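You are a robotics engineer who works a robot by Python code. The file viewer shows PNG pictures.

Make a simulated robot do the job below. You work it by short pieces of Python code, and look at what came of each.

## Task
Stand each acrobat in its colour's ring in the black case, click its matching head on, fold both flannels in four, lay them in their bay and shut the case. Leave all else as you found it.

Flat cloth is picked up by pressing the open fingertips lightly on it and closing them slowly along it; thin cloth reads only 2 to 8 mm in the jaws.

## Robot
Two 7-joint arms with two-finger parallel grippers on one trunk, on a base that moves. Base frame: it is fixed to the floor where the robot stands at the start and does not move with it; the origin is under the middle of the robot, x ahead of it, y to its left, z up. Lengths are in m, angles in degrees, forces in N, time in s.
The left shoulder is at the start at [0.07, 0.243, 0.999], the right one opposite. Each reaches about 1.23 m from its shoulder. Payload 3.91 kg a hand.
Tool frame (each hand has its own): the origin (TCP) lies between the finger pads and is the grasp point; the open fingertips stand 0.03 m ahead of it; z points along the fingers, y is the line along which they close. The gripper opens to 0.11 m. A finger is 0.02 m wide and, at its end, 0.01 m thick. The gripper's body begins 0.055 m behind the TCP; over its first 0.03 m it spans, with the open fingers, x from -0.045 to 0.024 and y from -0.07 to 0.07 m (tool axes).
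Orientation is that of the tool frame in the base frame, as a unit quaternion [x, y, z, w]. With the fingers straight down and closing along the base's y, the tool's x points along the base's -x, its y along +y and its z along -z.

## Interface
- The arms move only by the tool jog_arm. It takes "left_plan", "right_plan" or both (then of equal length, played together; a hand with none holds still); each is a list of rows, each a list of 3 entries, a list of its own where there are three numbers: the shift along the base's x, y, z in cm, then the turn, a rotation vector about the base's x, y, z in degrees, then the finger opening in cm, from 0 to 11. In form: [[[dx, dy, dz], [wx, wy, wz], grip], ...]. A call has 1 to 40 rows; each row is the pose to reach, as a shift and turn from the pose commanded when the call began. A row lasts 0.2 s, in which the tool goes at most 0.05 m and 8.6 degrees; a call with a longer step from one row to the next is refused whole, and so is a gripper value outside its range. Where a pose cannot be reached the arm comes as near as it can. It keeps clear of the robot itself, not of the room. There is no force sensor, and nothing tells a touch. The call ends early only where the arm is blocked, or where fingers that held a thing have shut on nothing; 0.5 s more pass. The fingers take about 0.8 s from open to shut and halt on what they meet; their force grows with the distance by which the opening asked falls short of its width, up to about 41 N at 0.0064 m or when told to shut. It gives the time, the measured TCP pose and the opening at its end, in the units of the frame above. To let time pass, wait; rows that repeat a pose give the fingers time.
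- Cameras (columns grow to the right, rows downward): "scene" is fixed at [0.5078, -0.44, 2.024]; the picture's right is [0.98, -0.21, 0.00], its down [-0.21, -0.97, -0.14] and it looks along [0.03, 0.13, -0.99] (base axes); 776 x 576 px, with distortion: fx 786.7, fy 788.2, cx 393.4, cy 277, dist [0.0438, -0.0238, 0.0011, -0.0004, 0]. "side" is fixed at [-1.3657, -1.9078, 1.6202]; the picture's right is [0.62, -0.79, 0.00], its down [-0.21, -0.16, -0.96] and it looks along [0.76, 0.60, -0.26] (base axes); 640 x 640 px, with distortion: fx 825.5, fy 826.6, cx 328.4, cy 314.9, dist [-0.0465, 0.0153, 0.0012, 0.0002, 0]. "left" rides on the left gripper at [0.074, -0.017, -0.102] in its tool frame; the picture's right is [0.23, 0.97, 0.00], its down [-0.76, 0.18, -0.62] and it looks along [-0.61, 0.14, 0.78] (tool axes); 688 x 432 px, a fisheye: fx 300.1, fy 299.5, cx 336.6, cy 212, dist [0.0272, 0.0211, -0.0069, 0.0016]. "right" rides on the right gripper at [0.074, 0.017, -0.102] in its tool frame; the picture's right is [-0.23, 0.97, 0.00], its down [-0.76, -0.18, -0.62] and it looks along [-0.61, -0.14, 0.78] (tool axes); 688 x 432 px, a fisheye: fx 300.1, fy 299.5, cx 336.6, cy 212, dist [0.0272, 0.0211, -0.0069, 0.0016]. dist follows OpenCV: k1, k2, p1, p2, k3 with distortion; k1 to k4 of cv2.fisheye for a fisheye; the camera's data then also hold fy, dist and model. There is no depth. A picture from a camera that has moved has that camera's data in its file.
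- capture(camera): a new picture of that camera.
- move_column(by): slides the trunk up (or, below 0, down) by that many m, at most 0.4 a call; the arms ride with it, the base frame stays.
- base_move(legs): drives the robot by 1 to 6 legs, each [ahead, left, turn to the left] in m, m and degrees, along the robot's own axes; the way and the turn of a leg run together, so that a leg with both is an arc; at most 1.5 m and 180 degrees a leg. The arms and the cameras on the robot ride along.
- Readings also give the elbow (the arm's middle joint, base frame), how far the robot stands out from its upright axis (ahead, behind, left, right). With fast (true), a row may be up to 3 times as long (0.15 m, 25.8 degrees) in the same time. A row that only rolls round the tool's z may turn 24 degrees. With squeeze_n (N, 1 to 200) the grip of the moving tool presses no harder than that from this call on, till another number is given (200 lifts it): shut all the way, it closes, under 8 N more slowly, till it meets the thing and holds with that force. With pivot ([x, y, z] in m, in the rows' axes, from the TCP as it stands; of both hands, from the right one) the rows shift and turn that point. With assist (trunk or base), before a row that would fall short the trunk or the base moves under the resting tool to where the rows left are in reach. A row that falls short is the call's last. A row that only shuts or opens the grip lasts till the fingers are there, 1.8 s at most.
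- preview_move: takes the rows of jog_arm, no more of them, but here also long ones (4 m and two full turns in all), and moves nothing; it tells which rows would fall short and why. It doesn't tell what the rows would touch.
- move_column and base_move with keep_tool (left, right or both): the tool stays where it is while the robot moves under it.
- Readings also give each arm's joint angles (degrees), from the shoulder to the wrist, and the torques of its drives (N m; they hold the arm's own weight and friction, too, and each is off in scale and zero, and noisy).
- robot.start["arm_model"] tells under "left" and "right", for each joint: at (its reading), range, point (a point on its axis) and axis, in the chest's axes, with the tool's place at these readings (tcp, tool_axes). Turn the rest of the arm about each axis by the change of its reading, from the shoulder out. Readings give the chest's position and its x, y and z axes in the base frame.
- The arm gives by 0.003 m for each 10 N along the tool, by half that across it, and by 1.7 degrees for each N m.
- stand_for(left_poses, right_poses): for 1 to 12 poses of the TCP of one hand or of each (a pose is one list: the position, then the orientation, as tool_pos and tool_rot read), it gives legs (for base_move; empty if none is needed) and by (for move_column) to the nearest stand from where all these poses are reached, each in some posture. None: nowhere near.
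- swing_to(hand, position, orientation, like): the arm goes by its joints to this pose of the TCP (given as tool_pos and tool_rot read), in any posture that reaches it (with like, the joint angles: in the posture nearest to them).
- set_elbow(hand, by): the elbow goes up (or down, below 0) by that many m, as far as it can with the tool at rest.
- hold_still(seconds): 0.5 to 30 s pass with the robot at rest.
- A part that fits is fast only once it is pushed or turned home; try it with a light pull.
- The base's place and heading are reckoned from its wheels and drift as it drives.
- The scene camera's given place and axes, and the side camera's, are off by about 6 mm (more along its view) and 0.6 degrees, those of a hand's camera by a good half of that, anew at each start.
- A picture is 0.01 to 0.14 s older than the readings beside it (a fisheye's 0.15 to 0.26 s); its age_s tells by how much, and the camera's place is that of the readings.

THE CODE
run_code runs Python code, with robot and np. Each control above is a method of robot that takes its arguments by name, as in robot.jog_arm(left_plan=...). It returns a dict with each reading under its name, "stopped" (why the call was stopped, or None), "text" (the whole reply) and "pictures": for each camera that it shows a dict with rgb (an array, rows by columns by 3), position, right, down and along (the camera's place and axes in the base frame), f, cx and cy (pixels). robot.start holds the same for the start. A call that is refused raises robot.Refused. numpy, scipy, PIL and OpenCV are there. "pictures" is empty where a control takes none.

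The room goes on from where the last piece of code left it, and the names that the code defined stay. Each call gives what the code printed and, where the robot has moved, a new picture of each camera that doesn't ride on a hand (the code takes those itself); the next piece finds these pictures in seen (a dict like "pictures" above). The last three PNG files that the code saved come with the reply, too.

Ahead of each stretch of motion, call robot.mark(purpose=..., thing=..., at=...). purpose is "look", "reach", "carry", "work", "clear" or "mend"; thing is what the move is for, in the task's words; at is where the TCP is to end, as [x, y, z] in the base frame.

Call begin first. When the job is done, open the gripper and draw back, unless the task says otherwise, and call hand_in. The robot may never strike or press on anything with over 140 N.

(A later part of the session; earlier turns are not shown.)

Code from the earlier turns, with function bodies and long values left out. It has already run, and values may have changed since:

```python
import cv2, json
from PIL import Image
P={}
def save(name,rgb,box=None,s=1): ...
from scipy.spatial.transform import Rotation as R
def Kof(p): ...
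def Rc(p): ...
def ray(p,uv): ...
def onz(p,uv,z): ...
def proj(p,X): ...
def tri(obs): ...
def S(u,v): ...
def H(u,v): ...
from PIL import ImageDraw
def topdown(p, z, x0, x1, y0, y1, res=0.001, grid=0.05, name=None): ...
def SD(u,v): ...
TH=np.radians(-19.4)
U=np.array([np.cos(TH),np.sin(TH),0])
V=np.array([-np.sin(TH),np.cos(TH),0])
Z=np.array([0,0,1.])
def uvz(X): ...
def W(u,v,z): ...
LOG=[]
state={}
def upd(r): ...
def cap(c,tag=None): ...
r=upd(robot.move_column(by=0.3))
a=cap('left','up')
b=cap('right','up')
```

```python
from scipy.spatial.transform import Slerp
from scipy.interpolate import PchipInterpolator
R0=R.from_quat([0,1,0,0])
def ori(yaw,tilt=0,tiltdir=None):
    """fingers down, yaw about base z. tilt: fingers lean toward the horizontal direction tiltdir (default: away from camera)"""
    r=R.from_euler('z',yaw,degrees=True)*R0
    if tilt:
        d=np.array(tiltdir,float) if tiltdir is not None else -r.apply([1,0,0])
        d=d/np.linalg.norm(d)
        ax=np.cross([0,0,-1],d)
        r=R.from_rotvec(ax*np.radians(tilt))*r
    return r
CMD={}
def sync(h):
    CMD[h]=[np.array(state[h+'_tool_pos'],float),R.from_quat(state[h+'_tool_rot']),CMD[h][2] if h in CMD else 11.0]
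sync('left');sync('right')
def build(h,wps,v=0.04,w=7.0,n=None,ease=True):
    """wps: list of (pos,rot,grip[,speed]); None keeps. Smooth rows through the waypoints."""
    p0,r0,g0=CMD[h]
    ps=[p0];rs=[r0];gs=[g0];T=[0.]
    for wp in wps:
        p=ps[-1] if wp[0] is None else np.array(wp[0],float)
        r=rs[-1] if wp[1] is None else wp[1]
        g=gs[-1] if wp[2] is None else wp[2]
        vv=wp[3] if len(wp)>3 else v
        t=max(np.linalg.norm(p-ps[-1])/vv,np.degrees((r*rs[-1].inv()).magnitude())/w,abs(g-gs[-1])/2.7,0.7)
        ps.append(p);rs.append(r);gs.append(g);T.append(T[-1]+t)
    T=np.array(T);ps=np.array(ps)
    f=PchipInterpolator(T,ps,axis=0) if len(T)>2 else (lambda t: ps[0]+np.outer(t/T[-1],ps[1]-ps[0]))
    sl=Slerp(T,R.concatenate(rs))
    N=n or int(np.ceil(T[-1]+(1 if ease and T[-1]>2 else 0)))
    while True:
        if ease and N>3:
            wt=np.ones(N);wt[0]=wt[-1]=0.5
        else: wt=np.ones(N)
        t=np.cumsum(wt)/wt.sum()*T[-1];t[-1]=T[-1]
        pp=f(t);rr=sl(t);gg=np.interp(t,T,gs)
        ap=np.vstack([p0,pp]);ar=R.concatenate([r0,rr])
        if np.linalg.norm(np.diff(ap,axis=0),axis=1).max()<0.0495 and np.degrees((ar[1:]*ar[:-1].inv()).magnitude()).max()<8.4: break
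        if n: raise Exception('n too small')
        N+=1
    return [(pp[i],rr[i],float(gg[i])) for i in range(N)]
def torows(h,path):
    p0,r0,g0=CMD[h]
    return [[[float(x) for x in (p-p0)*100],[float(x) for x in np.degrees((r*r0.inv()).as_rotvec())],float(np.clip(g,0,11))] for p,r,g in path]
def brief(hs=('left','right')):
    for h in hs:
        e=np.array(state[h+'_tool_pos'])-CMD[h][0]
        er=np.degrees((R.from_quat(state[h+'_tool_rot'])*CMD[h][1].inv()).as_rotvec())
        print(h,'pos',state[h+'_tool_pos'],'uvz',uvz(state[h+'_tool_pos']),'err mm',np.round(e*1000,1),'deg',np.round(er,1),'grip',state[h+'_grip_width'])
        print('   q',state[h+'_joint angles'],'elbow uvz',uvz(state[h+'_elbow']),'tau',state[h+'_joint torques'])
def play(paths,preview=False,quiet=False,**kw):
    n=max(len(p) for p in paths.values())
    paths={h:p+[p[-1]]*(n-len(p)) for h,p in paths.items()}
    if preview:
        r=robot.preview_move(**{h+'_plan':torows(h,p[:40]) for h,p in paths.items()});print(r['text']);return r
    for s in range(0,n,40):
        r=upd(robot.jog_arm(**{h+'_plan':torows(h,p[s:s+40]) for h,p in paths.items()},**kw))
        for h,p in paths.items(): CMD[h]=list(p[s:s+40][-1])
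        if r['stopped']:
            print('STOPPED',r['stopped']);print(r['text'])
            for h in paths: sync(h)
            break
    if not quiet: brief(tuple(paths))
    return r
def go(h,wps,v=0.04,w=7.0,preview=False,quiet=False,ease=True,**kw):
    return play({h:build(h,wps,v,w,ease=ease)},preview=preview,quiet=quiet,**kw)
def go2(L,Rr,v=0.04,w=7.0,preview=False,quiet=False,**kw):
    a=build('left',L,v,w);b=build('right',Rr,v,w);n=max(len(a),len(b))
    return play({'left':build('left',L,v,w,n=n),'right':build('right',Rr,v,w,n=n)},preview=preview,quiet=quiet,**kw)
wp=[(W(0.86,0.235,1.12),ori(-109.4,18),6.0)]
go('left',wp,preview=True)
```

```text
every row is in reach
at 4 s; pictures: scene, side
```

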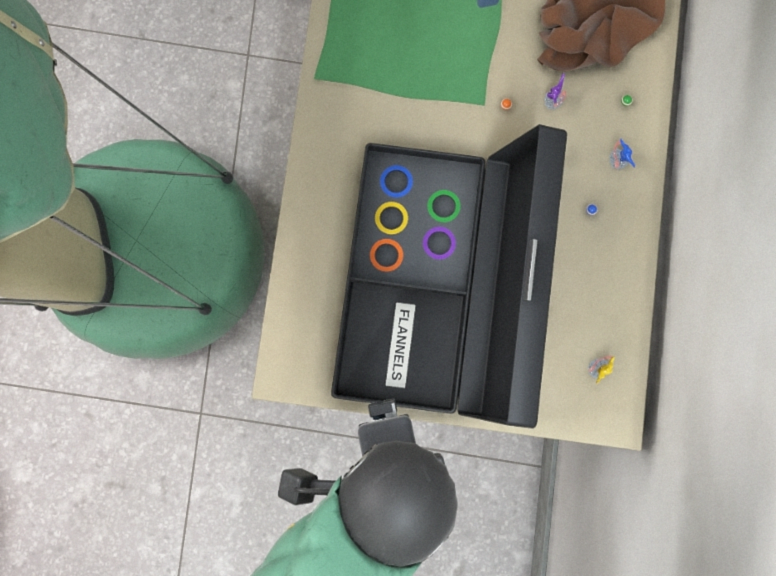

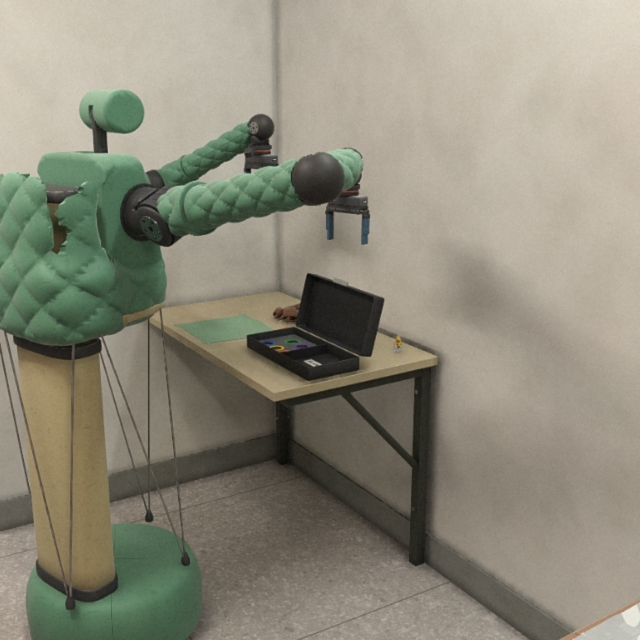

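```python
wp=[(W(0.86,0.235,1.12),ori(-109.4,18),11.0)]
robot.mark(purpose='reach',thing='purple acrobat',at=list(wp[-1][0]))
go('left',wp)
a=cap('left','behind');save('l.png',a['rgb'],s=2)
```

```text
left pos [0.8874, -0.0627, 1.1223] uvz [0.8578 0.2356 1.1223] err mm [-1.8  1.3  2.3] deg [0.1 0.4 0.1] grip 0.1101
   q [80.4, 18.6, -73.1, 76.6, 92.2, -90.1, -52.5] elbow uvz [0.4281 0.5547 1.223 ] tau [52.32, -2.29, 19.53, 5.05, 0.18, 0.11, 0.12]
at 9 s; pictures: scene, side, l.png
```

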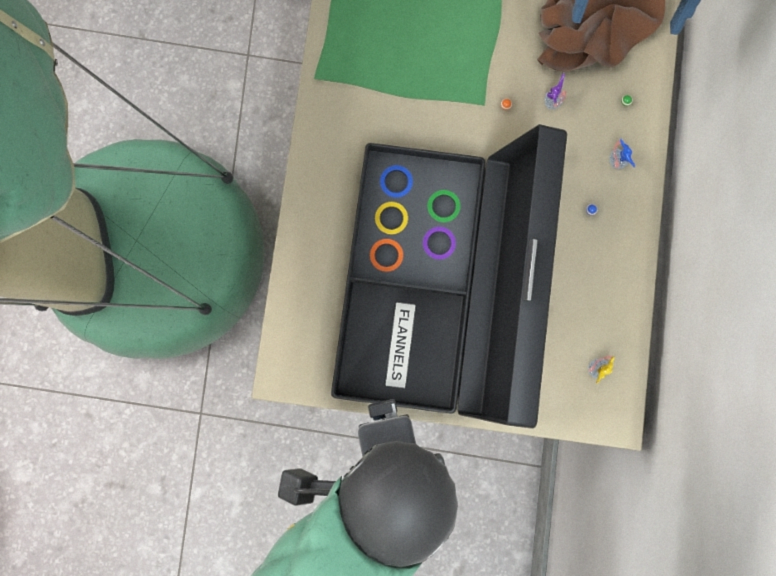

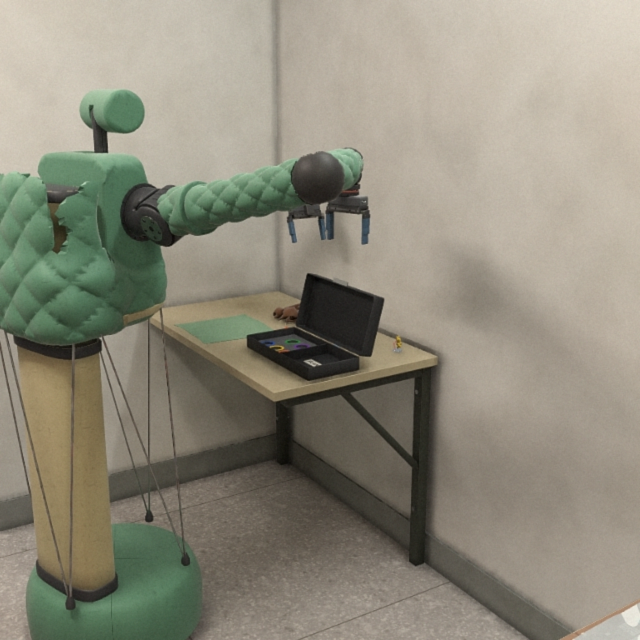

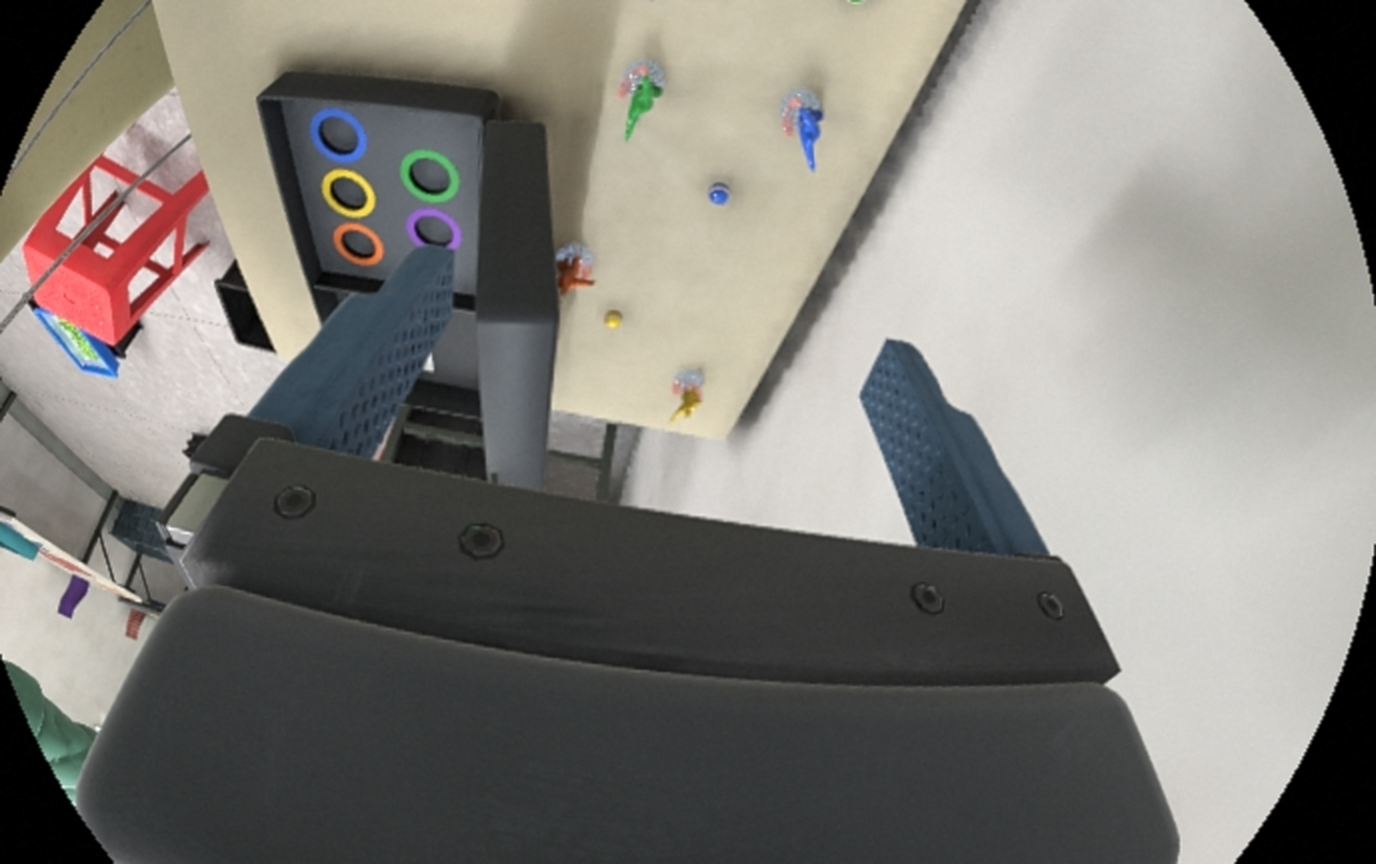

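```python
print([(p['i'],p['cam'],p['tag']) for p in LOG])
def topuv(p,z,u0,u1,v0,v1,res=0.001,grid=0.05,name=None):
    q=dict(p);M=np.stack([U,V,Z])
    for k in('position','right','down','along'): q[k]=M@np.array(p[k])
    return topdown(q,z,u0,u1,v0,v1,res,grid,name)
topuv(a,0.78,0.45,1.05,-0.35,0.35,res=0.0005,name='a.png')
save('b.png',a['rgb'],(240,10,440,230),s=6)
for n,uv in dict(gb=(643,78),bb=(800,107),ob=(574,260),yb=(688,381)).items(): print(n,uvz(onz(a,H(*uv),0.783)))
for n,uv in dict(bh=(718,194),yh=(613,320)).items(): print(n,uvz(onz(a,H(*uv),0.788)))
print(uvz(a['position']))
```

```text
[(0, 'scene', 'start'), (1, 'side', 'start'), (2, 'left', 'start'), (3, 'right', 'start'), (4, 'left', 'up'), (5, 'right', 'up'), (6, 'left', 'behind')]
gb [0.8272 0.1517 0.783 ]
bb [0.9408 0.1605 0.783 ]
ob [ 0.7983 -0.0366  0.783 ]
yb [ 0.94  -0.179  0.783]
bh [0.9042 0.0705 0.788 ]
yh [ 0.8448 -0.1006  0.788 ]
[0.8405 0.3373 1.1955]
at 9 s; pictures: a.png, b.png
```

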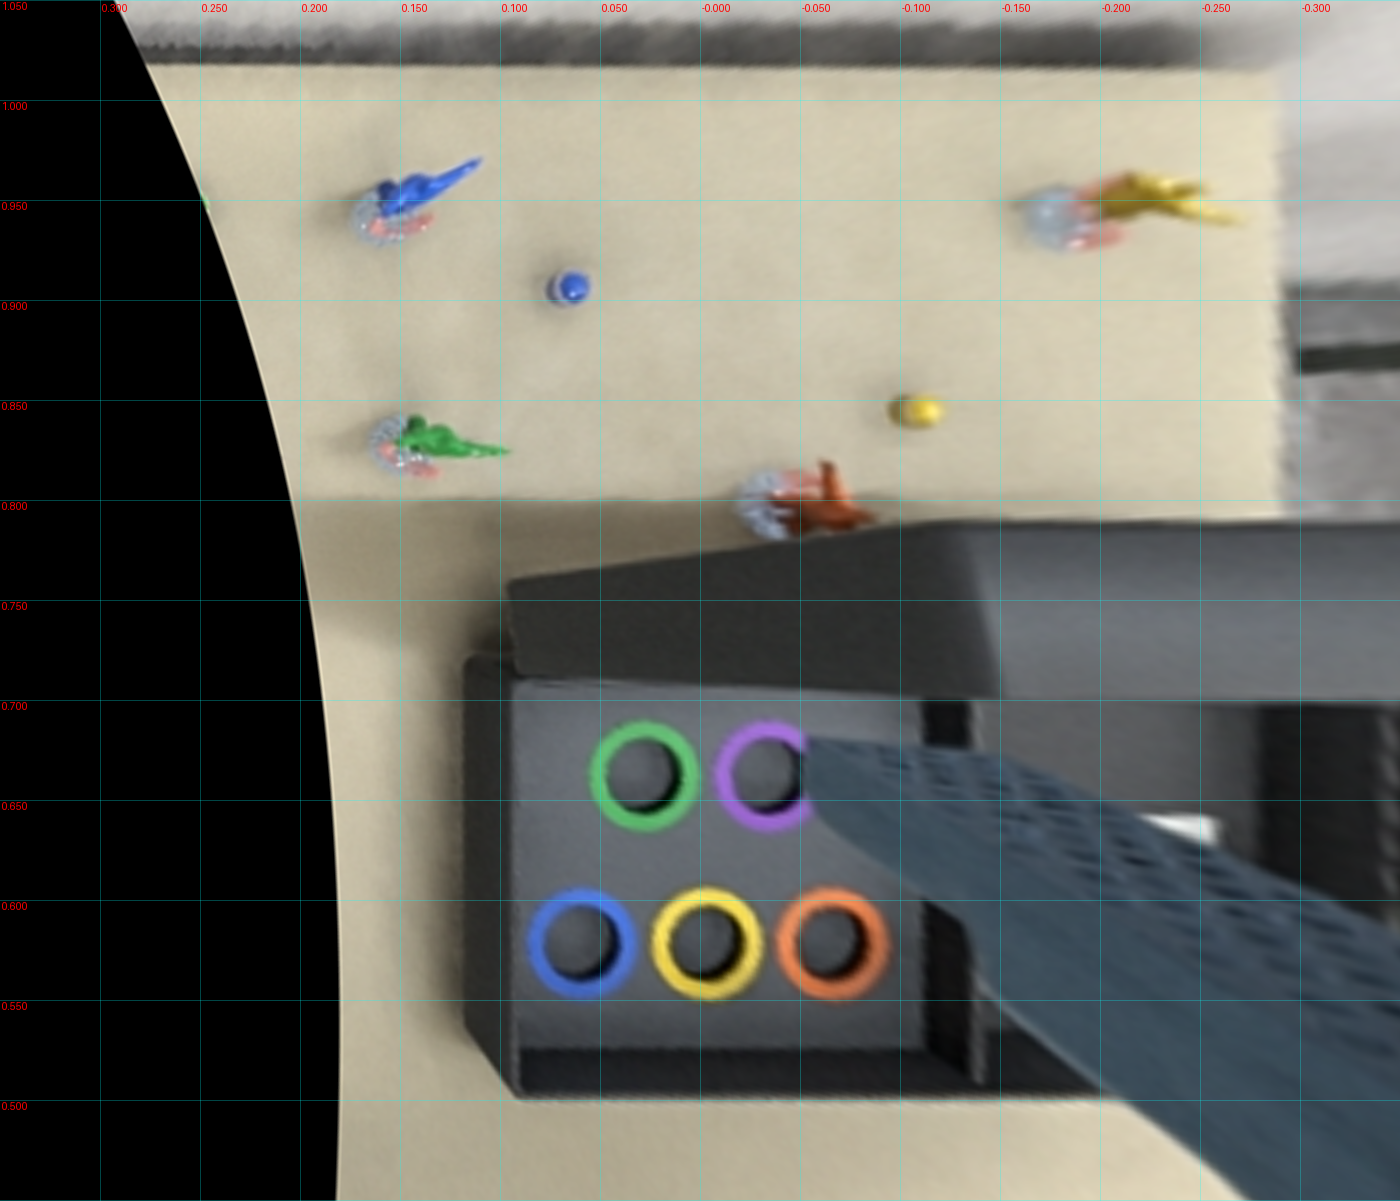

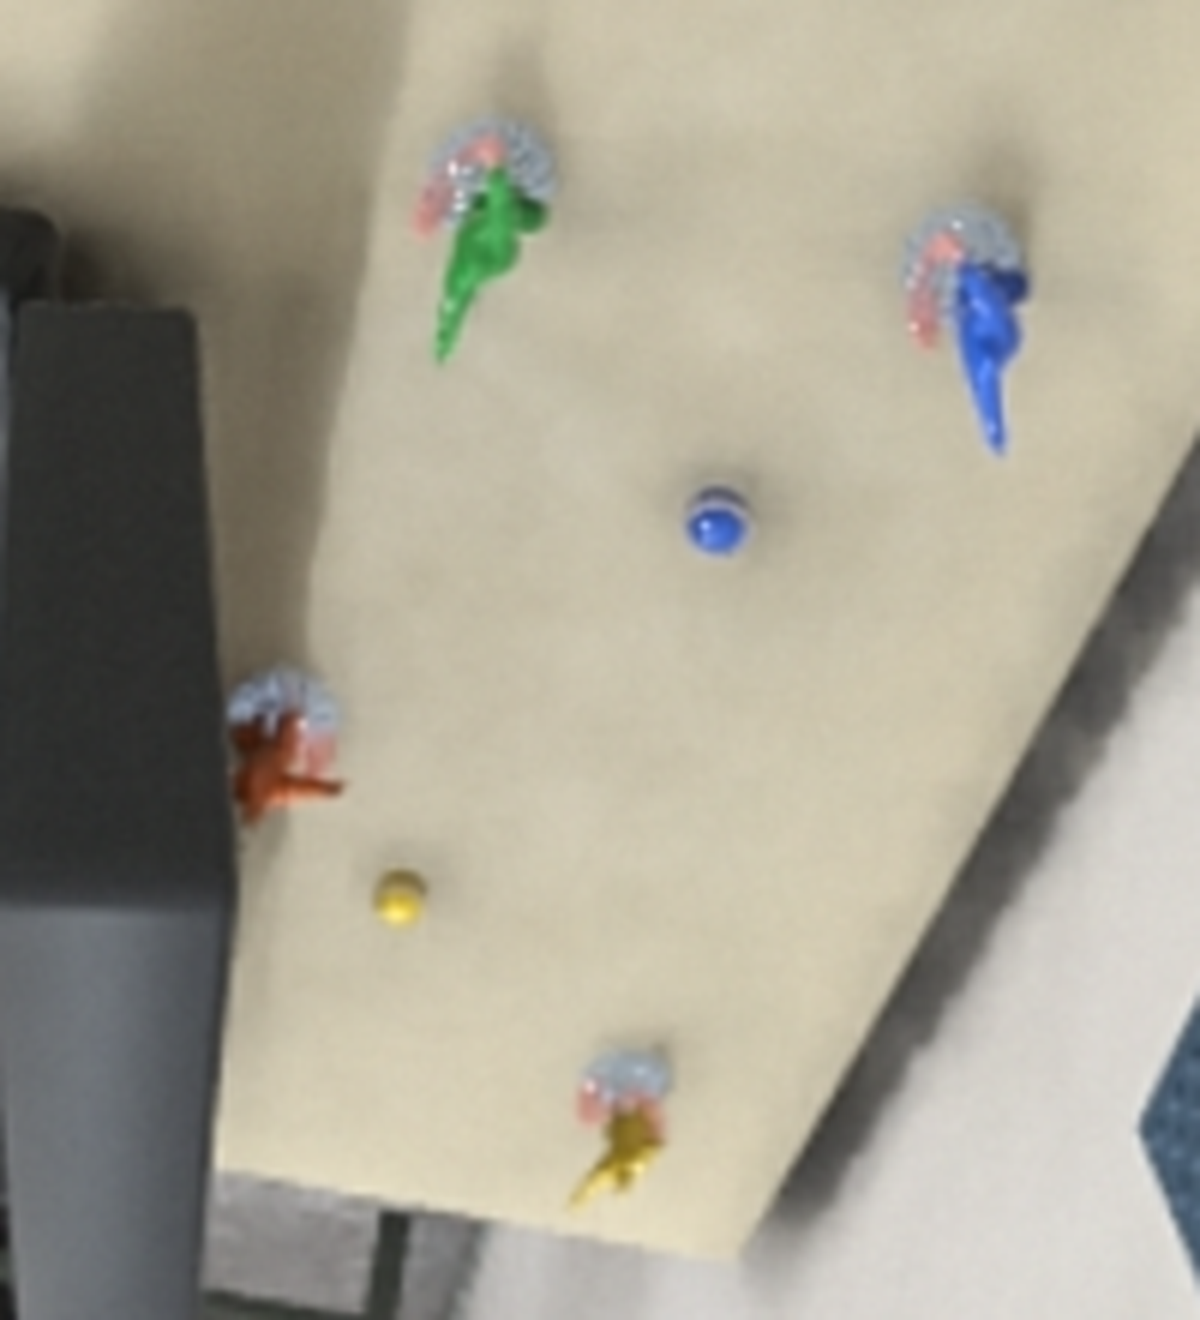

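```python
wp=[(W(0.835,0.245,0.915),ori(-109.4),7.0)]
robot.mark(purpose='reach',thing='purple acrobat',at=list(wp[-1][0]))
go('left',wp)
a=cap('left','purple1');save('l.png',a['rgb'],s=2)
c=proj(a,W(0.83,0.237,0.805));save('b.png',a['rgb'],(int(c[0])-70,int(c[1])-60,int(c[0])+70,int(c[1])+60),s=8)
```

```text
left pos [0.8666, -0.0451, 0.9173] uvz [0.8324 0.2453 0.9173] err mm [-2.4  1.2  2.3] deg [0.  0.2 0.1] grip 0.0698
   q [74.5, 17.7, -86.3, 77.7, 75.6, -85.4, -49.3] elbow uvz [0.4216 0.5429 1.161 ] tau [49.49, -3.06, 18.73, 4.85, -0.09, -0.09, 0.04]
at 11 s; pictures: scene, side, l.png, b.png
```

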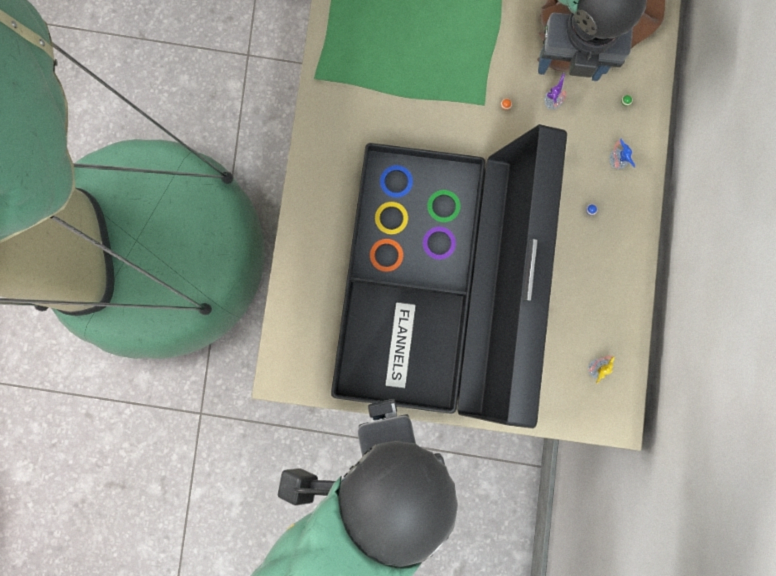

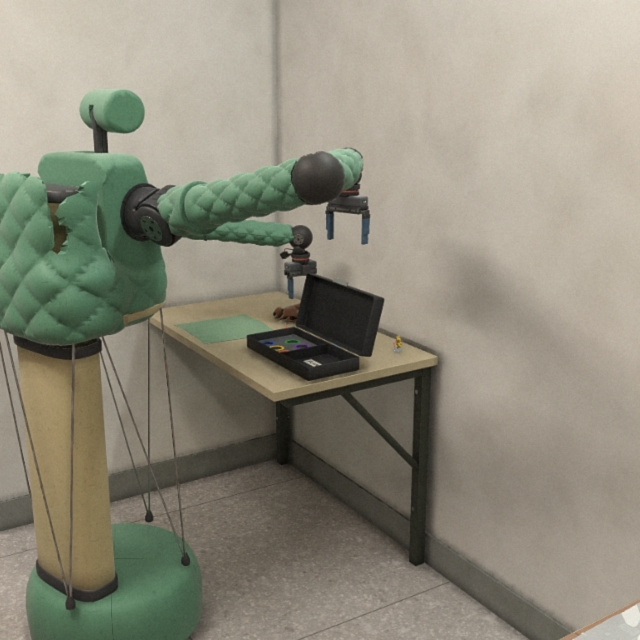

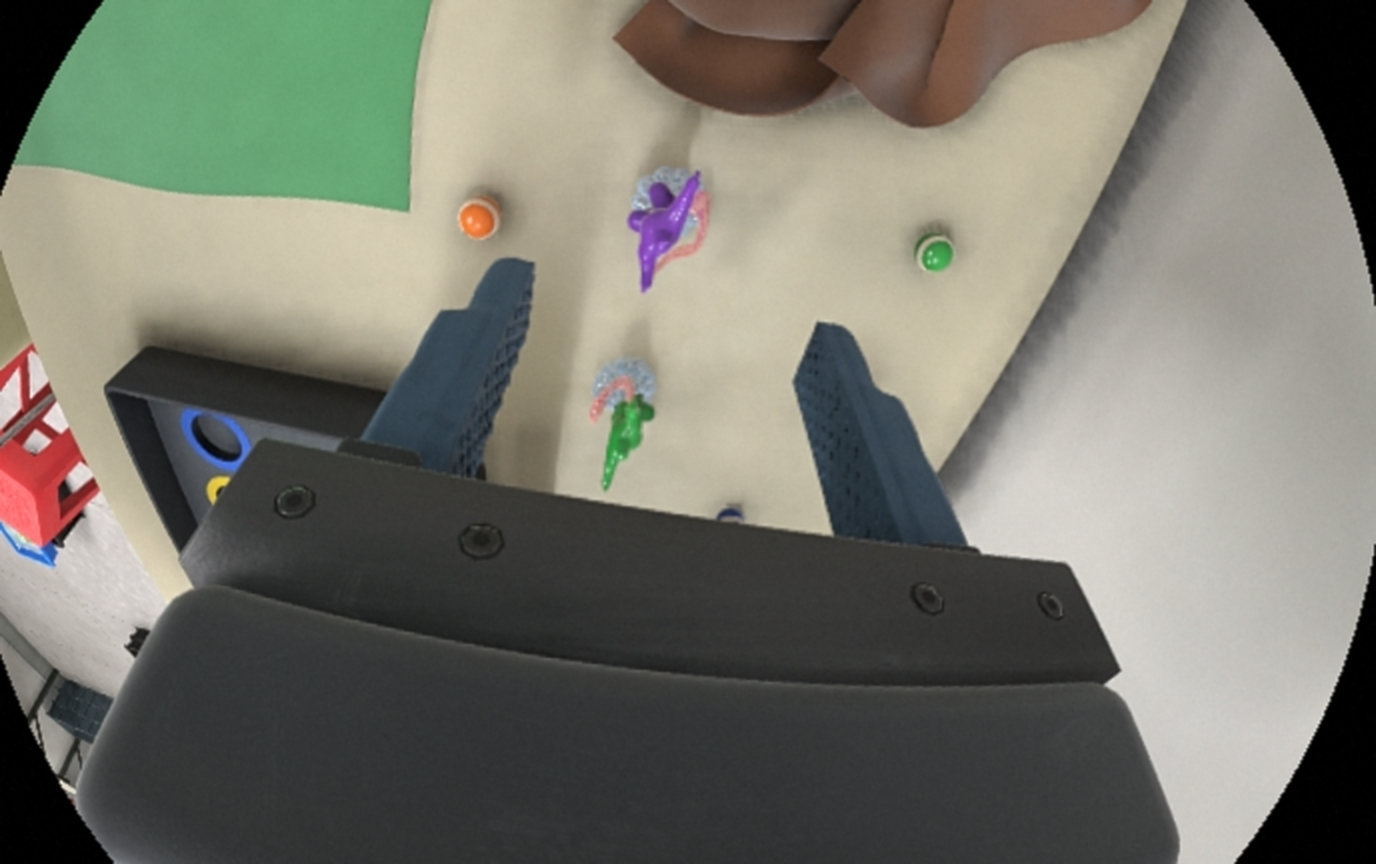

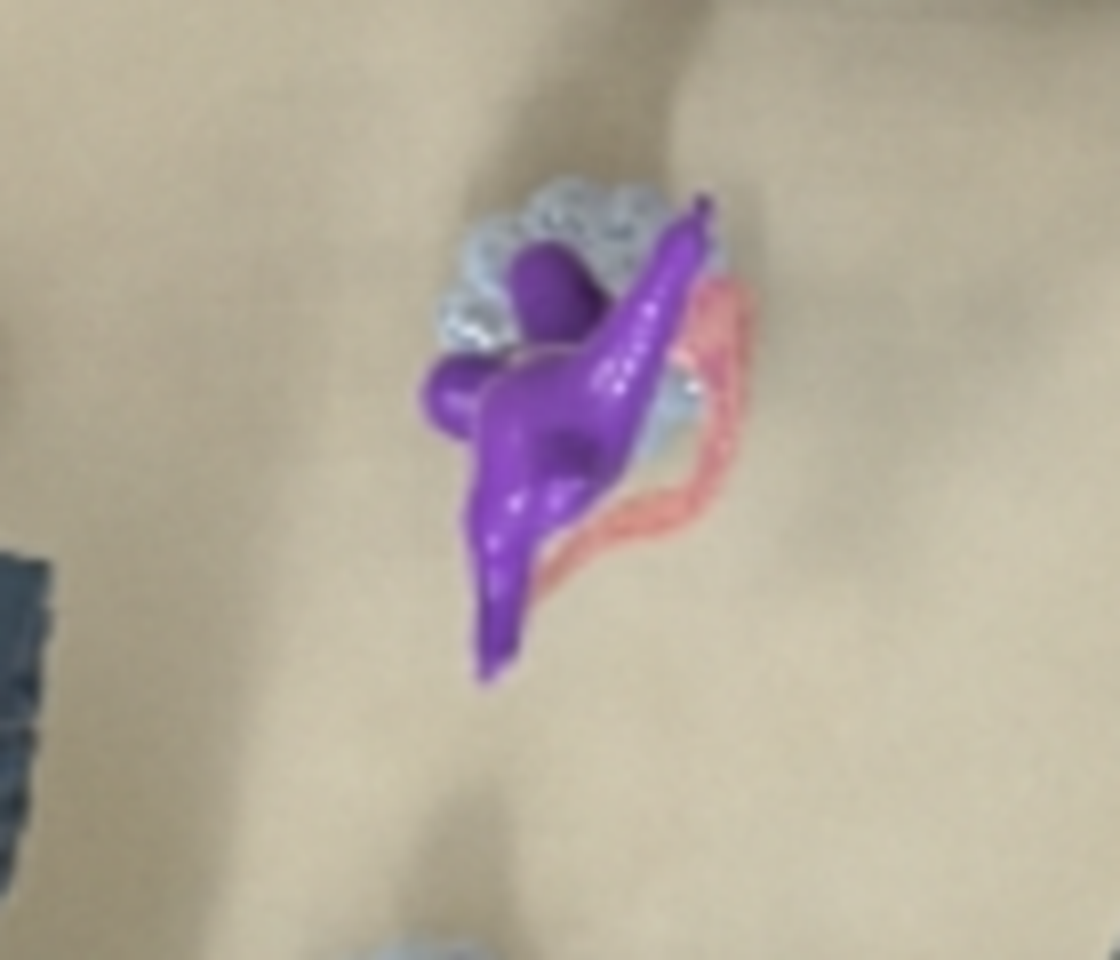

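```python
from scipy.optimize import least_squares
from scipy.ndimage import map_coordinates, gaussian_filter
CAL={c:np.zeros(6) for c in['scene','side','left','right']}
def corr(p,x=None):
    x=CAL[p['cam']] if x is None else x
    q=dict(p);M=Rc(p)
    # orthonormalise
    u_,s_,vt=np.linalg.svd(M);M=u_@vt
    q['position']=np.array(p['position'])+M@x[:3]
    M2=M@R.from_rotvec(x[3:6]).as_matrix()
    q['right'],q['down'],q['along']=M2.T
    return q
def chroma(rgb):
    f=rgb.astype(float);return f.max(2)-f.min(2)
def fitring(p,c,z,r_in=0.021,r_out=0.034,it=3):
    q=corr(p);ch=gaussian_filter(chroma(p['rgb']),0.5);c=np.array(c[:2],float)
    for _ in range(it):
        pts=[]
        rs=np.linspace(r_in,r_out,60)
        for an in np.linspace(0,2*np.pi,48,endpoint=False):
            X=np.c_[c[0]+rs*np.cos(an),c[1]+rs*np.sin(an),np.full(len(rs),z)]
            uv=proj(q,X)
            if uv.min()<1 or uv[:,0].max()>ch.shape[1]-2 or uv[:,1].max()>ch.shape[0]-2: continue
            s=map_coordinates(ch,[uv[:,1],uv[:,0]],order=1)
            k=s[:35].argmax();lo=s[k:].min()
            if s[k]-lo<45 or lo>0.45*s[k]: continue
            th=(s[k]+lo)/2;j=k+np.argmax(s[k:]<th)
            rr=rs[j-1]+(rs[j]-rs[j-1])*(s[j-1]-th)/(s[j-1]-s[j])
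            pts.append(c+rr*np.array([np.cos(an),np.sin(an)]))
        if len(pts)<20: return None
        pts=np.array(pts)
        o=least_squares(lambda x:np.hypot(*(pts-x[:2]).T)-x[2],[*c,0.026],loss='soft_l1',f_scale=0.0003,x_scale=0.001)
        c=o.x[:2]
    return proj(q,[*c,z]),c,o.x[2],len(pts),np.std(o.fun)
RING0=dict(green=W(0.671,0.04,0.795),purple=W(0.671,-0.02,0.795),blue=W(0.588,0.07,0.795),yellow=W(0.588,0.01,0.795),orange=W(0.588,-0.05,0.795))
def ringguess(p,col,c):
    # centroid of the ring's colour near the guess
    return c
HUE=dict(orange=11,yellow=27,green=64,blue=110,purple=138)
def cmask(rgb,col,smin=90,tol=9):
    h=cv2.cvtColor(rgb,cv2.COLOR_RGB2HSV).astype(int)
    d=np.abs((h[...,0]-HUE[col]+90)%180-90)
    return (d<=tol)&(h[...,1]>smin)&(h[...,2]>40)
def findring(p,col,z=0.795):
    q=corr(p);m=cmask(p['rgb'],col);yy,xx=np.nonzero(m)
    if len(xx)<10: return None
    X=onz(q,np.c_[xx,yy],z);c=RING0[col][:2]
    k=np.hypot(*(X[:,:2]-c).T)<0.045
    if k.sum()<30: return None
    o=least_squares(lambda x:np.hypot(*(X[k,:2]-x).T)-0.0225,c,loss='soft_l1',f_scale=0.003,x_scale=0.001)
    return fitring(p,o.x,z)
OBS={}
for p in LOG:
    if p['cam']=='side':continue
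    for col in RING0:
        f=findring(p,col)
        if f: 
            print(p['i'],p['cam'],col,f[0],uvz([*f[1],0])[:2],round(f[2],4),f[3],round(f[4]*1000,2))
            if f[3]>=30: OBS[(p['i'],'ring_'+col)]=f[0]
def crops(items,name,half=14,s=10,cols=6):
    tiles=[]
    for p,uv,lab in items:
        M=np.array([[1/s,0,uv[0]-half+0.5/s],[0,1/s,uv[1]-half+0.5/s]])
        t=cv2.warpAffine(p['rgb'],M,(2*half*s,2*half*s),flags=cv2.INTER_CUBIC|cv2.WARP_INVERSE_MAP)
        cv2.drawMarker(t,(half*s,half*s),(255,0,0),cv2.MARKER_CROSS,12,1)
        cv2.putText(t,lab,(3,14),cv2.FONT_HERSHEY_SIMPLEX,0.45,(255,0,0),1)
        tiles.append(t)
    while len(tiles)%cols: tiles.append(tiles[0]*0)
    Image.fromarray(np.vstack([np.hstack(tiles[i:i+cols]) for i in range(0,len(tiles),cols)])).save(name)
man={(0,'fc_br'):S(555,316),(2,'fc_br'):H(641,265),(4,'fc_br'):H(653,152),(5,'fc_br'):H(1133,275),(7,'fc_br'):H(409,211),
(0,'fc_fr'):S(44,237),(5,'fc_fr'):H(1226,48),(7,'fc_fr'):H(12,165),
(2,'fc_fl'):H(1213,197),(4,'fc_fl'):H(1016,105),(4,'fc_bl'):H(855,285),(5,'fc_bl'):H(1259,317),
(0,'lab1'):S(346,913),(3,'lab1'):H(1088,289),(5,'lab1'):H(901,147),(0,'lab3'):S(258,1158),(3,'lab3'):H(875,177),(5,'lab3'):H(768,89),
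(0,'lab2'):S(290,908),(3,'lab2'):H(1108,236),(5,'lab2'):H(908,116),(0,'lab4'):S(315,1164),(3,'lab4'):H(859,241),(5,'lab4'):H(764,121),
(0,'oh'):S(620,311),(2,'oh'):H(618,316),(4,'oh'):H(638,182),(7,'oh'):H(479,218),(3,'oh'):H(1298,471),(5,'oh'):H(1126,302),
(0,'gh'):S(981,300),(4,'gh'):H(577,329),(7,'gh'):H(935,253),(0,'bh'):S(876,629),(6,'bh'):H(718,194)}
crops([(LOG[i],uv,'%d %s'%(i,n)) for (i,n),uv in man.items()],'a.png',half=12,s=9,cols=7)
```

```text
0 scene green [443.4483 205.5622] [0.6682 0.0458] 0.0262 48 0.07
0 scene purple [438.8383 242.5481] [ 0.6681 -0.0146] 0.0263 48 0.07
0 scene blue [395.9236 180.8464] [0.5878 0.0762] 0.0265 48 0.09
0 scene yellow [391.0286 217.5268] [0.5877 0.0159] 0.0262 48 0.08
0 scene orange [386.1052 254.6763] [ 0.5876 -0.0445] 0.0262 48 0.07
2 left green [192.7766  25.7116] [0.6733 0.033 ] 0.0262 38 0.06
2 left purple [146.1867   4.5833] [ 0.6732 -0.0277] 0.0264 26 0.04
3 right green [624.6275 188.7008] [0.674  0.0429] 0.0266 48 0.42
3 right purple [597.9921 182.5019] [ 0.6741 -0.0176] 0.0265 48 0.23
3 right blue [666.0291 139.5629] [0.5932 0.0731] 0.0268 48 0.42
3 right yellow [643.1502 128.5436] [0.5933 0.0127] 0.0266 48 0.27
3 right orange [614.7768 115.94  ] [ 0.5933 -0.0471] 0.0262 48 1.06
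4 left green [258.2572  13.483 ] [0.6727 0.032 ] 0.0264 37 0.08
4 left purple [231.4014  -0.0518] [ 0.6726 -0.0285] 0.0266 23 0.12
5 right green [518.7937 104.3899] [0.6736 0.0384] 0.0267 48 0.23
5 right purple [494.4483  97.9391] [ 0.6736 -0.0219] 0.0266 48 0.18
5 right blue [543.0585  71.2095] [0.5933 0.0686] 0.0268 48 0.2
5 right yellow [519.3715  63.1044] [0.5934 0.0084] 0.0265 48 0.18
5 right orange [493.1559  54.9894] [ 0.5934 -0.0517] 0.0265 48 0.13
6 left green [214.2086  87.9607] [0.6685 0.0392] 0.0264 48 0.18
6 left purple [216.3527 115.5052] [ 0.6685 -0.0211] 0.0266 37 0.3
6 left blue [168.5545  67.6291] [0.5878 0.0691] 0.0267 48 0.27
6 left yellow [173.6144  96.5672] [0.5877 0.0089] 0.0265 48 0.34
6 left orange [178.5834 121.9762] [ 0.5875 -0.0516] 0.0267 48 0.46
7 left blue [106.954  219.1643] [0.5925 0.0723] 0.0252 45 1.41
at 11 s; pictures: a.png
```

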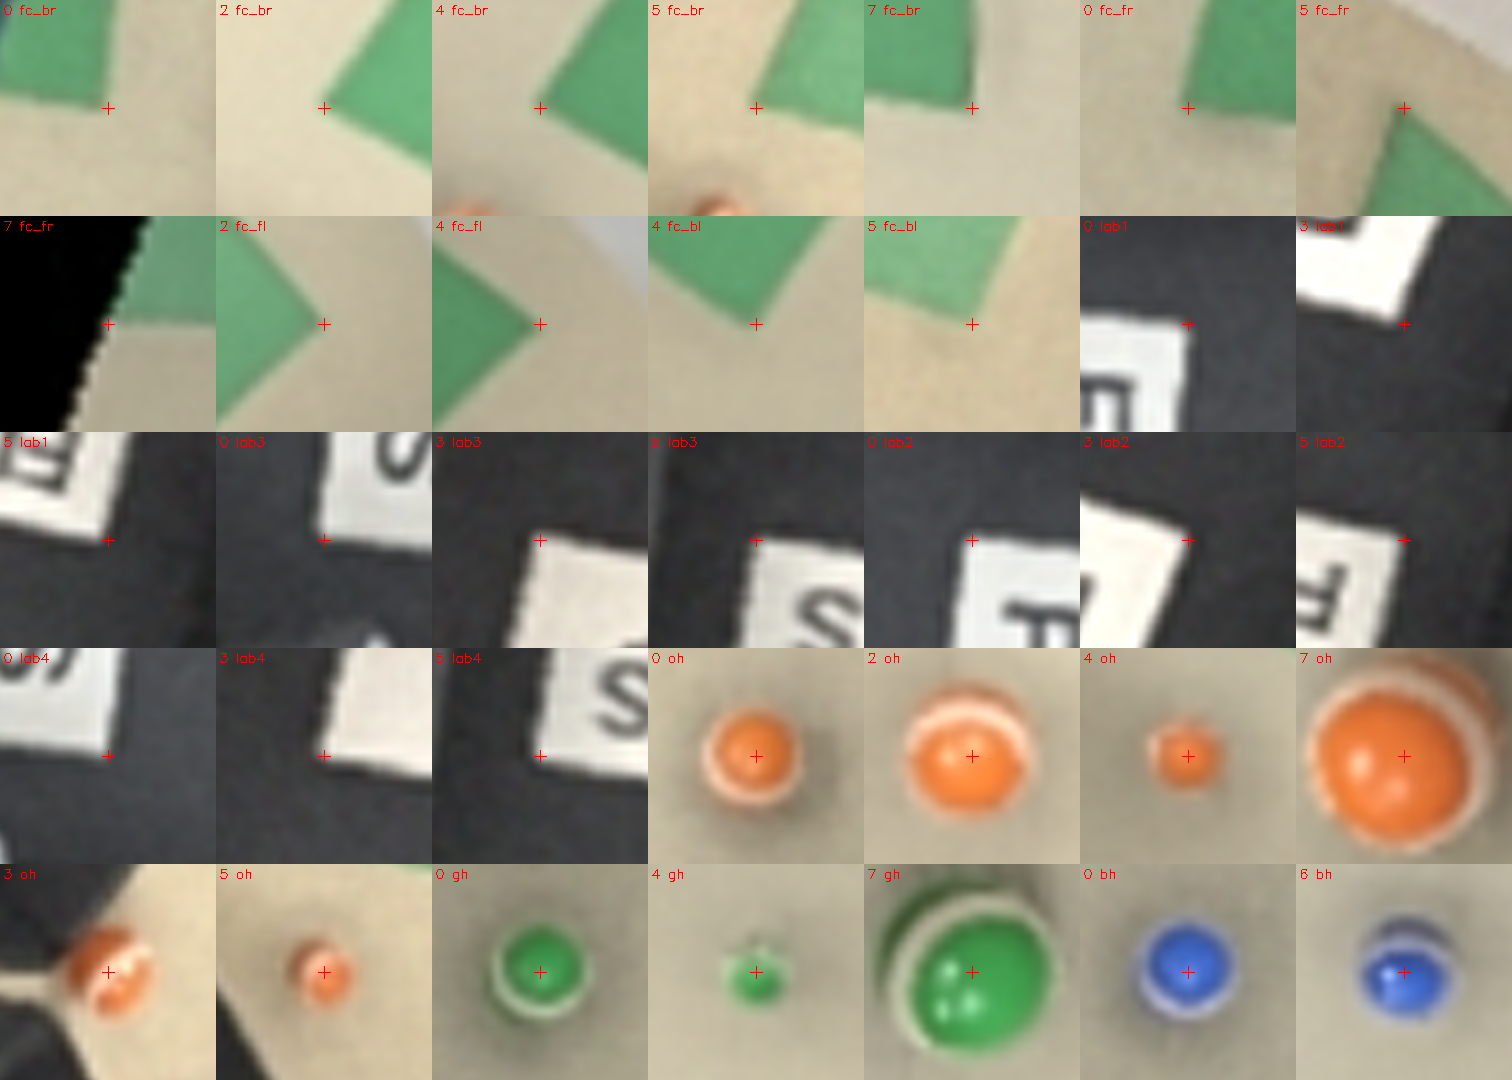

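```python
for k,v in man.items(): OBS[k]=np.array(v)
del OBS[(7,'fc_fr')]; del OBS[(7,'ring_blue')]
def BA(verbose=True,extra=None):
    names=sorted({n for i,n in OBS}); names=[n for n in names if sum(1 for i,m in OBS if m==n)>=2]
    X0=[tri([(corr(LOG[i]),uv) for (i,m),uv in OBS.items() if m==n])[0] for n in names]
    cams=['scene','left','right','side']
    hand=sorted({i for i,n in OBS if LOG[i]['cam'] in('left','right')})
    x0=np.r_[np.concatenate([CAL[c] for c in cams]),np.ravel(X0),np.zeros(6*len(hand))]
    by={}
    for (i,n),uv in OBS.items():
        if n in names: by.setdefault(i,[]).append((names.index(n),uv,0.25 if n.startswith('ring') else 0.6))
    sig=dict(scene=[.005,.005,.01]+[np.radians(.5)]*3,side=[.005,.005,.01]+[np.radians(.5)]*3,left=[.003]*3+[np.radians(.3)]*3,right=[.003]*3+[np.radians(.3)]*3)
    ps=np.array([.0004]*3+[np.radians(.08)]*3)
    def res(x,raw=False):
        out=[];X=x[24:24+3*len(names)].reshape(-1,3);D=x[24+3*len(names):].reshape(-1,6);rw={}
        for i,l in by.items():
            p=LOG[i];k=cams.index(p['cam']);cx=x[6*k:6*k+6].copy()
            if i in hand: cx+=D[hand.index(i)]
            uv=proj(corr(p,cx),X[[j for j,_,_ in l]]).reshape(-1,2)
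            e=uv-np.array([u for _,u,_ in l]);out.append((e/np.array([s for _,_,s in l])[:,None]).ravel())
            for (j,_,_),ee in zip(l,e): rw[(i,names[j])]=ee
        for k,c in enumerate(cams): out.append(x[6*k:6*k+6]/sig[c])
        out.append((D/ps).ravel())
        for pre in('ring','fc_','lab'):
            zz=np.array([X[j,2] for j,n in enumerate(names) if n.startswith(pre)])
            if len(zz): out.append((zz-zz.mean())/0.0003)
        if extra: out.append(extra({c:x[6*k:6*k+6] for k,c in enumerate(cams)}))
        return rw if raw else np.concatenate(out)
    o=least_squares(res,x0,x_scale=0.001,loss='soft_l1',f_scale=2.)
    cov=np.sqrt(np.diag(np.linalg.inv(o.jac.T@o.jac)))
    for k,c in enumerate(cams):
        CAL[c]=o.x[6*k:6*k+6]
        if verbose: print(c,np.round(CAL[c][:3]*1000,1),np.round(np.degrees(CAL[c][3:]),2),'+-',np.round(cov[6*k:6*k+3]*1000,1),np.round(np.degrees(cov[6*k+3:6*k+6]),2))
    PT={n:o.x[24+3*j:27+3*j] for j,n in enumerate(names)}
    if verbose:
        for j,n in enumerate(names): print(n,uvz(PT[n]),np.round(cov[24+3*j:27+3*j]*1000,1))
        rw=res(o.x,True);print('rms',np.sqrt(np.mean(np.square(list(rw.values())))),{k:np.round(v,1) for k,v in rw.items() if np.abs(v).max()>1})
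    return PT
PT=BA()
def toolpts(p,Xt): return p['tp']+R.from_quat(p['tq']).apply(Xt)
def showtips(p,name,s=5,box=(200,100,480,260)):
    q=corr(p);g=p['grip']/2
    im=Image.fromarray(p['rgb']).crop(box);im=im.resize((im.width*s,im.height*s),Image.BICUBIC);d=ImageDraw.Draw(im)
    for sg in(-1,1):
        for seg in [[(0.01,sg*g,-0.05),(0.01,sg*g,0.03),(-0.01,sg*g,0.03),(-0.01,sg*g,-0.05)],[(0.01,sg*g,0.03),(0.01,sg*(g+.01),0.03),(0.01,sg*(g+.01),0.0)]]:
            pts=np.vstack([np.linspace(seg[k],seg[k+1],10) for k in range(len(seg)-1)])
            uv=(proj(q,toolpts(p,pts))+.5-box[:2])*s
            d.line([tuple(x) for x in uv],fill=(255,0,0))
    im.save(name)
showtips(LOG[7],'a.png');showtips(LOG[6],'b.png')
```

```text
scene [2.6 2.4 4.9] [-0.18  0.13  0.09] +- [4.5 4.5 4. ] [0.21 0.21 0.2 ]
left [0.5 3.2 0.6] [-0.22  0.17  0.31] +- [1.2 1.7 1.8] [0.15 0.17 0.18]
right [0.1 0.1 0.2] [-0.07  0.06  0.2 ] +- [1.8 2.  1.9] [0.15 0.15 0.18]
side [-0.  0. -0.] [-0.  0. -0.] +- [ 5.  5. 10.] [0.5 0.5 0.5]
bh [0.9097 0.0647 0.7868] [1.  1.2 3. ]
fc_bl [0.724  0.4993 0.7799] [1.9 1.9 2.6]
fc_br [0.7221 0.2182 0.7799] [0.7 0.7 2.6]
fc_fl [0.4406 0.5086 0.7799] [2.  2.1 2.6]
fc_fr [0.4395 0.2272 0.78  ] [1.4 1.7 2.6]
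gh [0.9493 0.2526 0.7852] [1.4 1.2 3.3]
lab1 [ 0.6489 -0.1212  0.7883] [1.2 1.2 2.5]
lab2 [ 0.6193 -0.1224  0.7883] [1.2 1.3 2.5]
lab3 [ 0.6188 -0.2523  0.7883] [1.4 1.4 2.6]
lab4 [ 0.6484 -0.2519  0.7883] [1.4 1.4 2.6]
oh [0.756  0.2223 0.7859] [0.7 0.7 2.6]
ring_blue [0.5945 0.0686 0.7992] [0.8 0.8 2.3]
ring_green [0.6743 0.0384 0.7992] [0.7 0.7 2.3]
ring_orange [ 0.5942 -0.0511  0.7993] [0.9 0.9 2.3]
ring_purple [ 0.6741 -0.0216  0.7991] [0.8 0.8 2.3]
ring_yellow [0.5944 0.0087 0.7991] [0.8 0.9 2.3]
rms 0.180982015201186 {}
at 11 s; pictures: a.png, b.png
```

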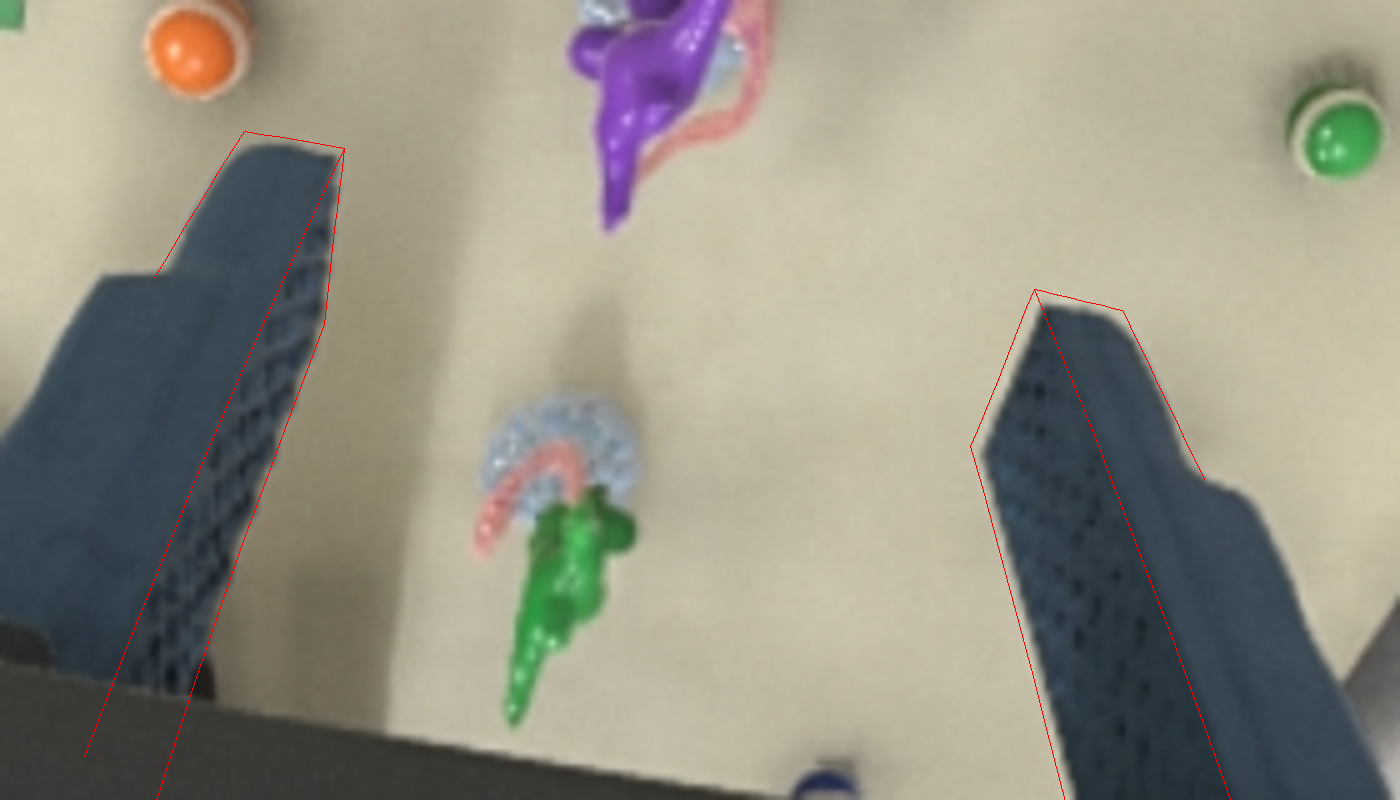

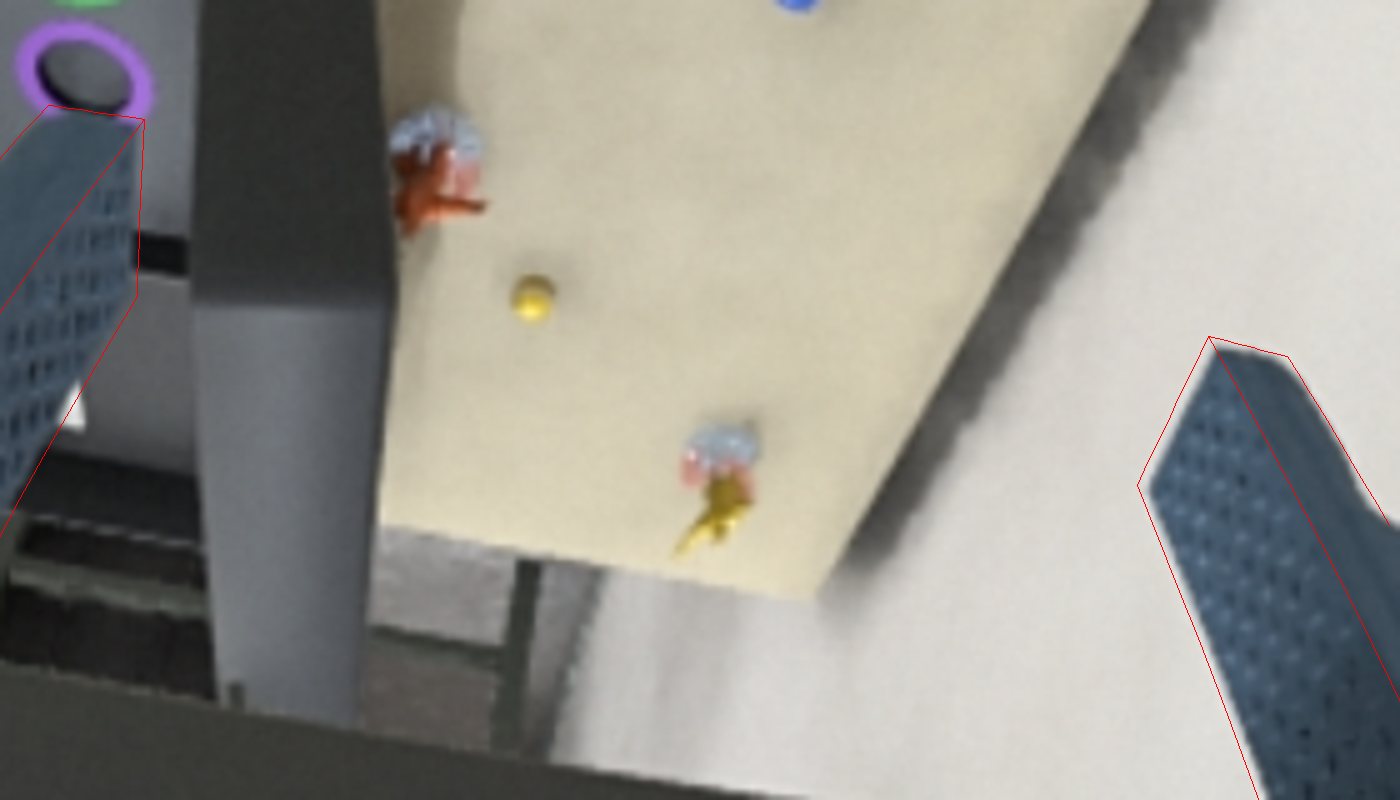

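```python
items=[]
for i in(7,6,5):
    p=LOG[i];g=p['grip']/2
    for sg in(-1,1):
        for sx in(1,-1):
            uv=proj(corr(p),toolpts(p,[sx*.01,sg*g,.03]));items.append((p,uv,'%d %d %d (%.1f,%.1f)'%(i,sg,sx,*uv)))
crops(items,'a.png',half=12,s=14,cols=4)
def view(p,X,size=0.045,n=400):
    """undistorted virtual view centred on X, upright (base z is up); returns image and a pixel->image map"""
    q=corr(p) if 'cam' in p else p
    d=np.array(X)-q['position'];D=np.linalg.norm(d);d/=D
    r=np.cross(d,Z);r/=np.linalg.norm(r);dn=np.cross(d,r)
    t=(np.arange(n)-n/2)*2*size/n
    A,B=np.meshgrid(t,t)
    pts=np.array(X)+A[...,None]*r+B[...,None]*dn
    uv=proj(q,pts.reshape(-1,3)).reshape(n,n,2).astype(np.float32)
    im=cv2.remap(p['rgb'],uv[...,0],uv[...,1],cv2.INTER_CUBIC)
    return im,uv,(np.degrees(np.arctan2(-d@V,-d@U)),np.degrees(np.arcsin(-d[2])),D)
def sheet(items,name,size=0.045,n=360,cols=4,pts=None):
    tiles=[];maps=[]
    for it in items:
        p,X,lab=it[:3]
        im,uv,inf=view(p,X,size,n);im=im.copy();maps.append((p,uv))
        if len(it)>3:
            q=corr(p)
            for Y in np.array(it[3]).reshape(-1,3):
                e=np.linalg.norm(uv-proj(q,Y),axis=2);k=np.unravel_index(e.argmin(),e.shape)
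                if e.min()<1.5: cv2.circle(im,(int(k[1]),int(k[0])),2,(255,0,0),-1)
        cv2.putText(im,'%d %s az%.0f el%.0f d%.2f'%(p['i'],lab,*inf),(3,14),cv2.FONT_HERSHEY_SIMPLEX,0.45,(255,0,0),1)
        tiles.append(im)
    while len(tiles)%cols: tiles.append(tiles[0]*0)
    Image.fromarray(np.vstack([np.hstack(tiles[i:i+cols]) for i in range(0,len(tiles),cols)])).save(name)
    def pick(x,y):
        k=(y//n)*cols+x//n;p,uv=maps[k];return p['i'],uv[y%n,x%n].astype(float)
    return pick
FIG=dict(purple=W(0.832,0.237,0.808),green=W(0.83,0.15,0.808),blue=W(0.944,0.158,0.808),orange=W(0.802,-0.037,0.808),yellow=W(0.943,-0.18,0.808))
its=[(LOG[i],FIG[c],c) for c,l in dict(purple=[0,2,4,7],green=[2,4,6,7],blue=[0,4,6],orange=[6],yellow=[0,1,4,6]).items() for i in l]
pick=sheet(its,'b.png')
```

```text
at 11 s; pictures: a.png, b.png
```

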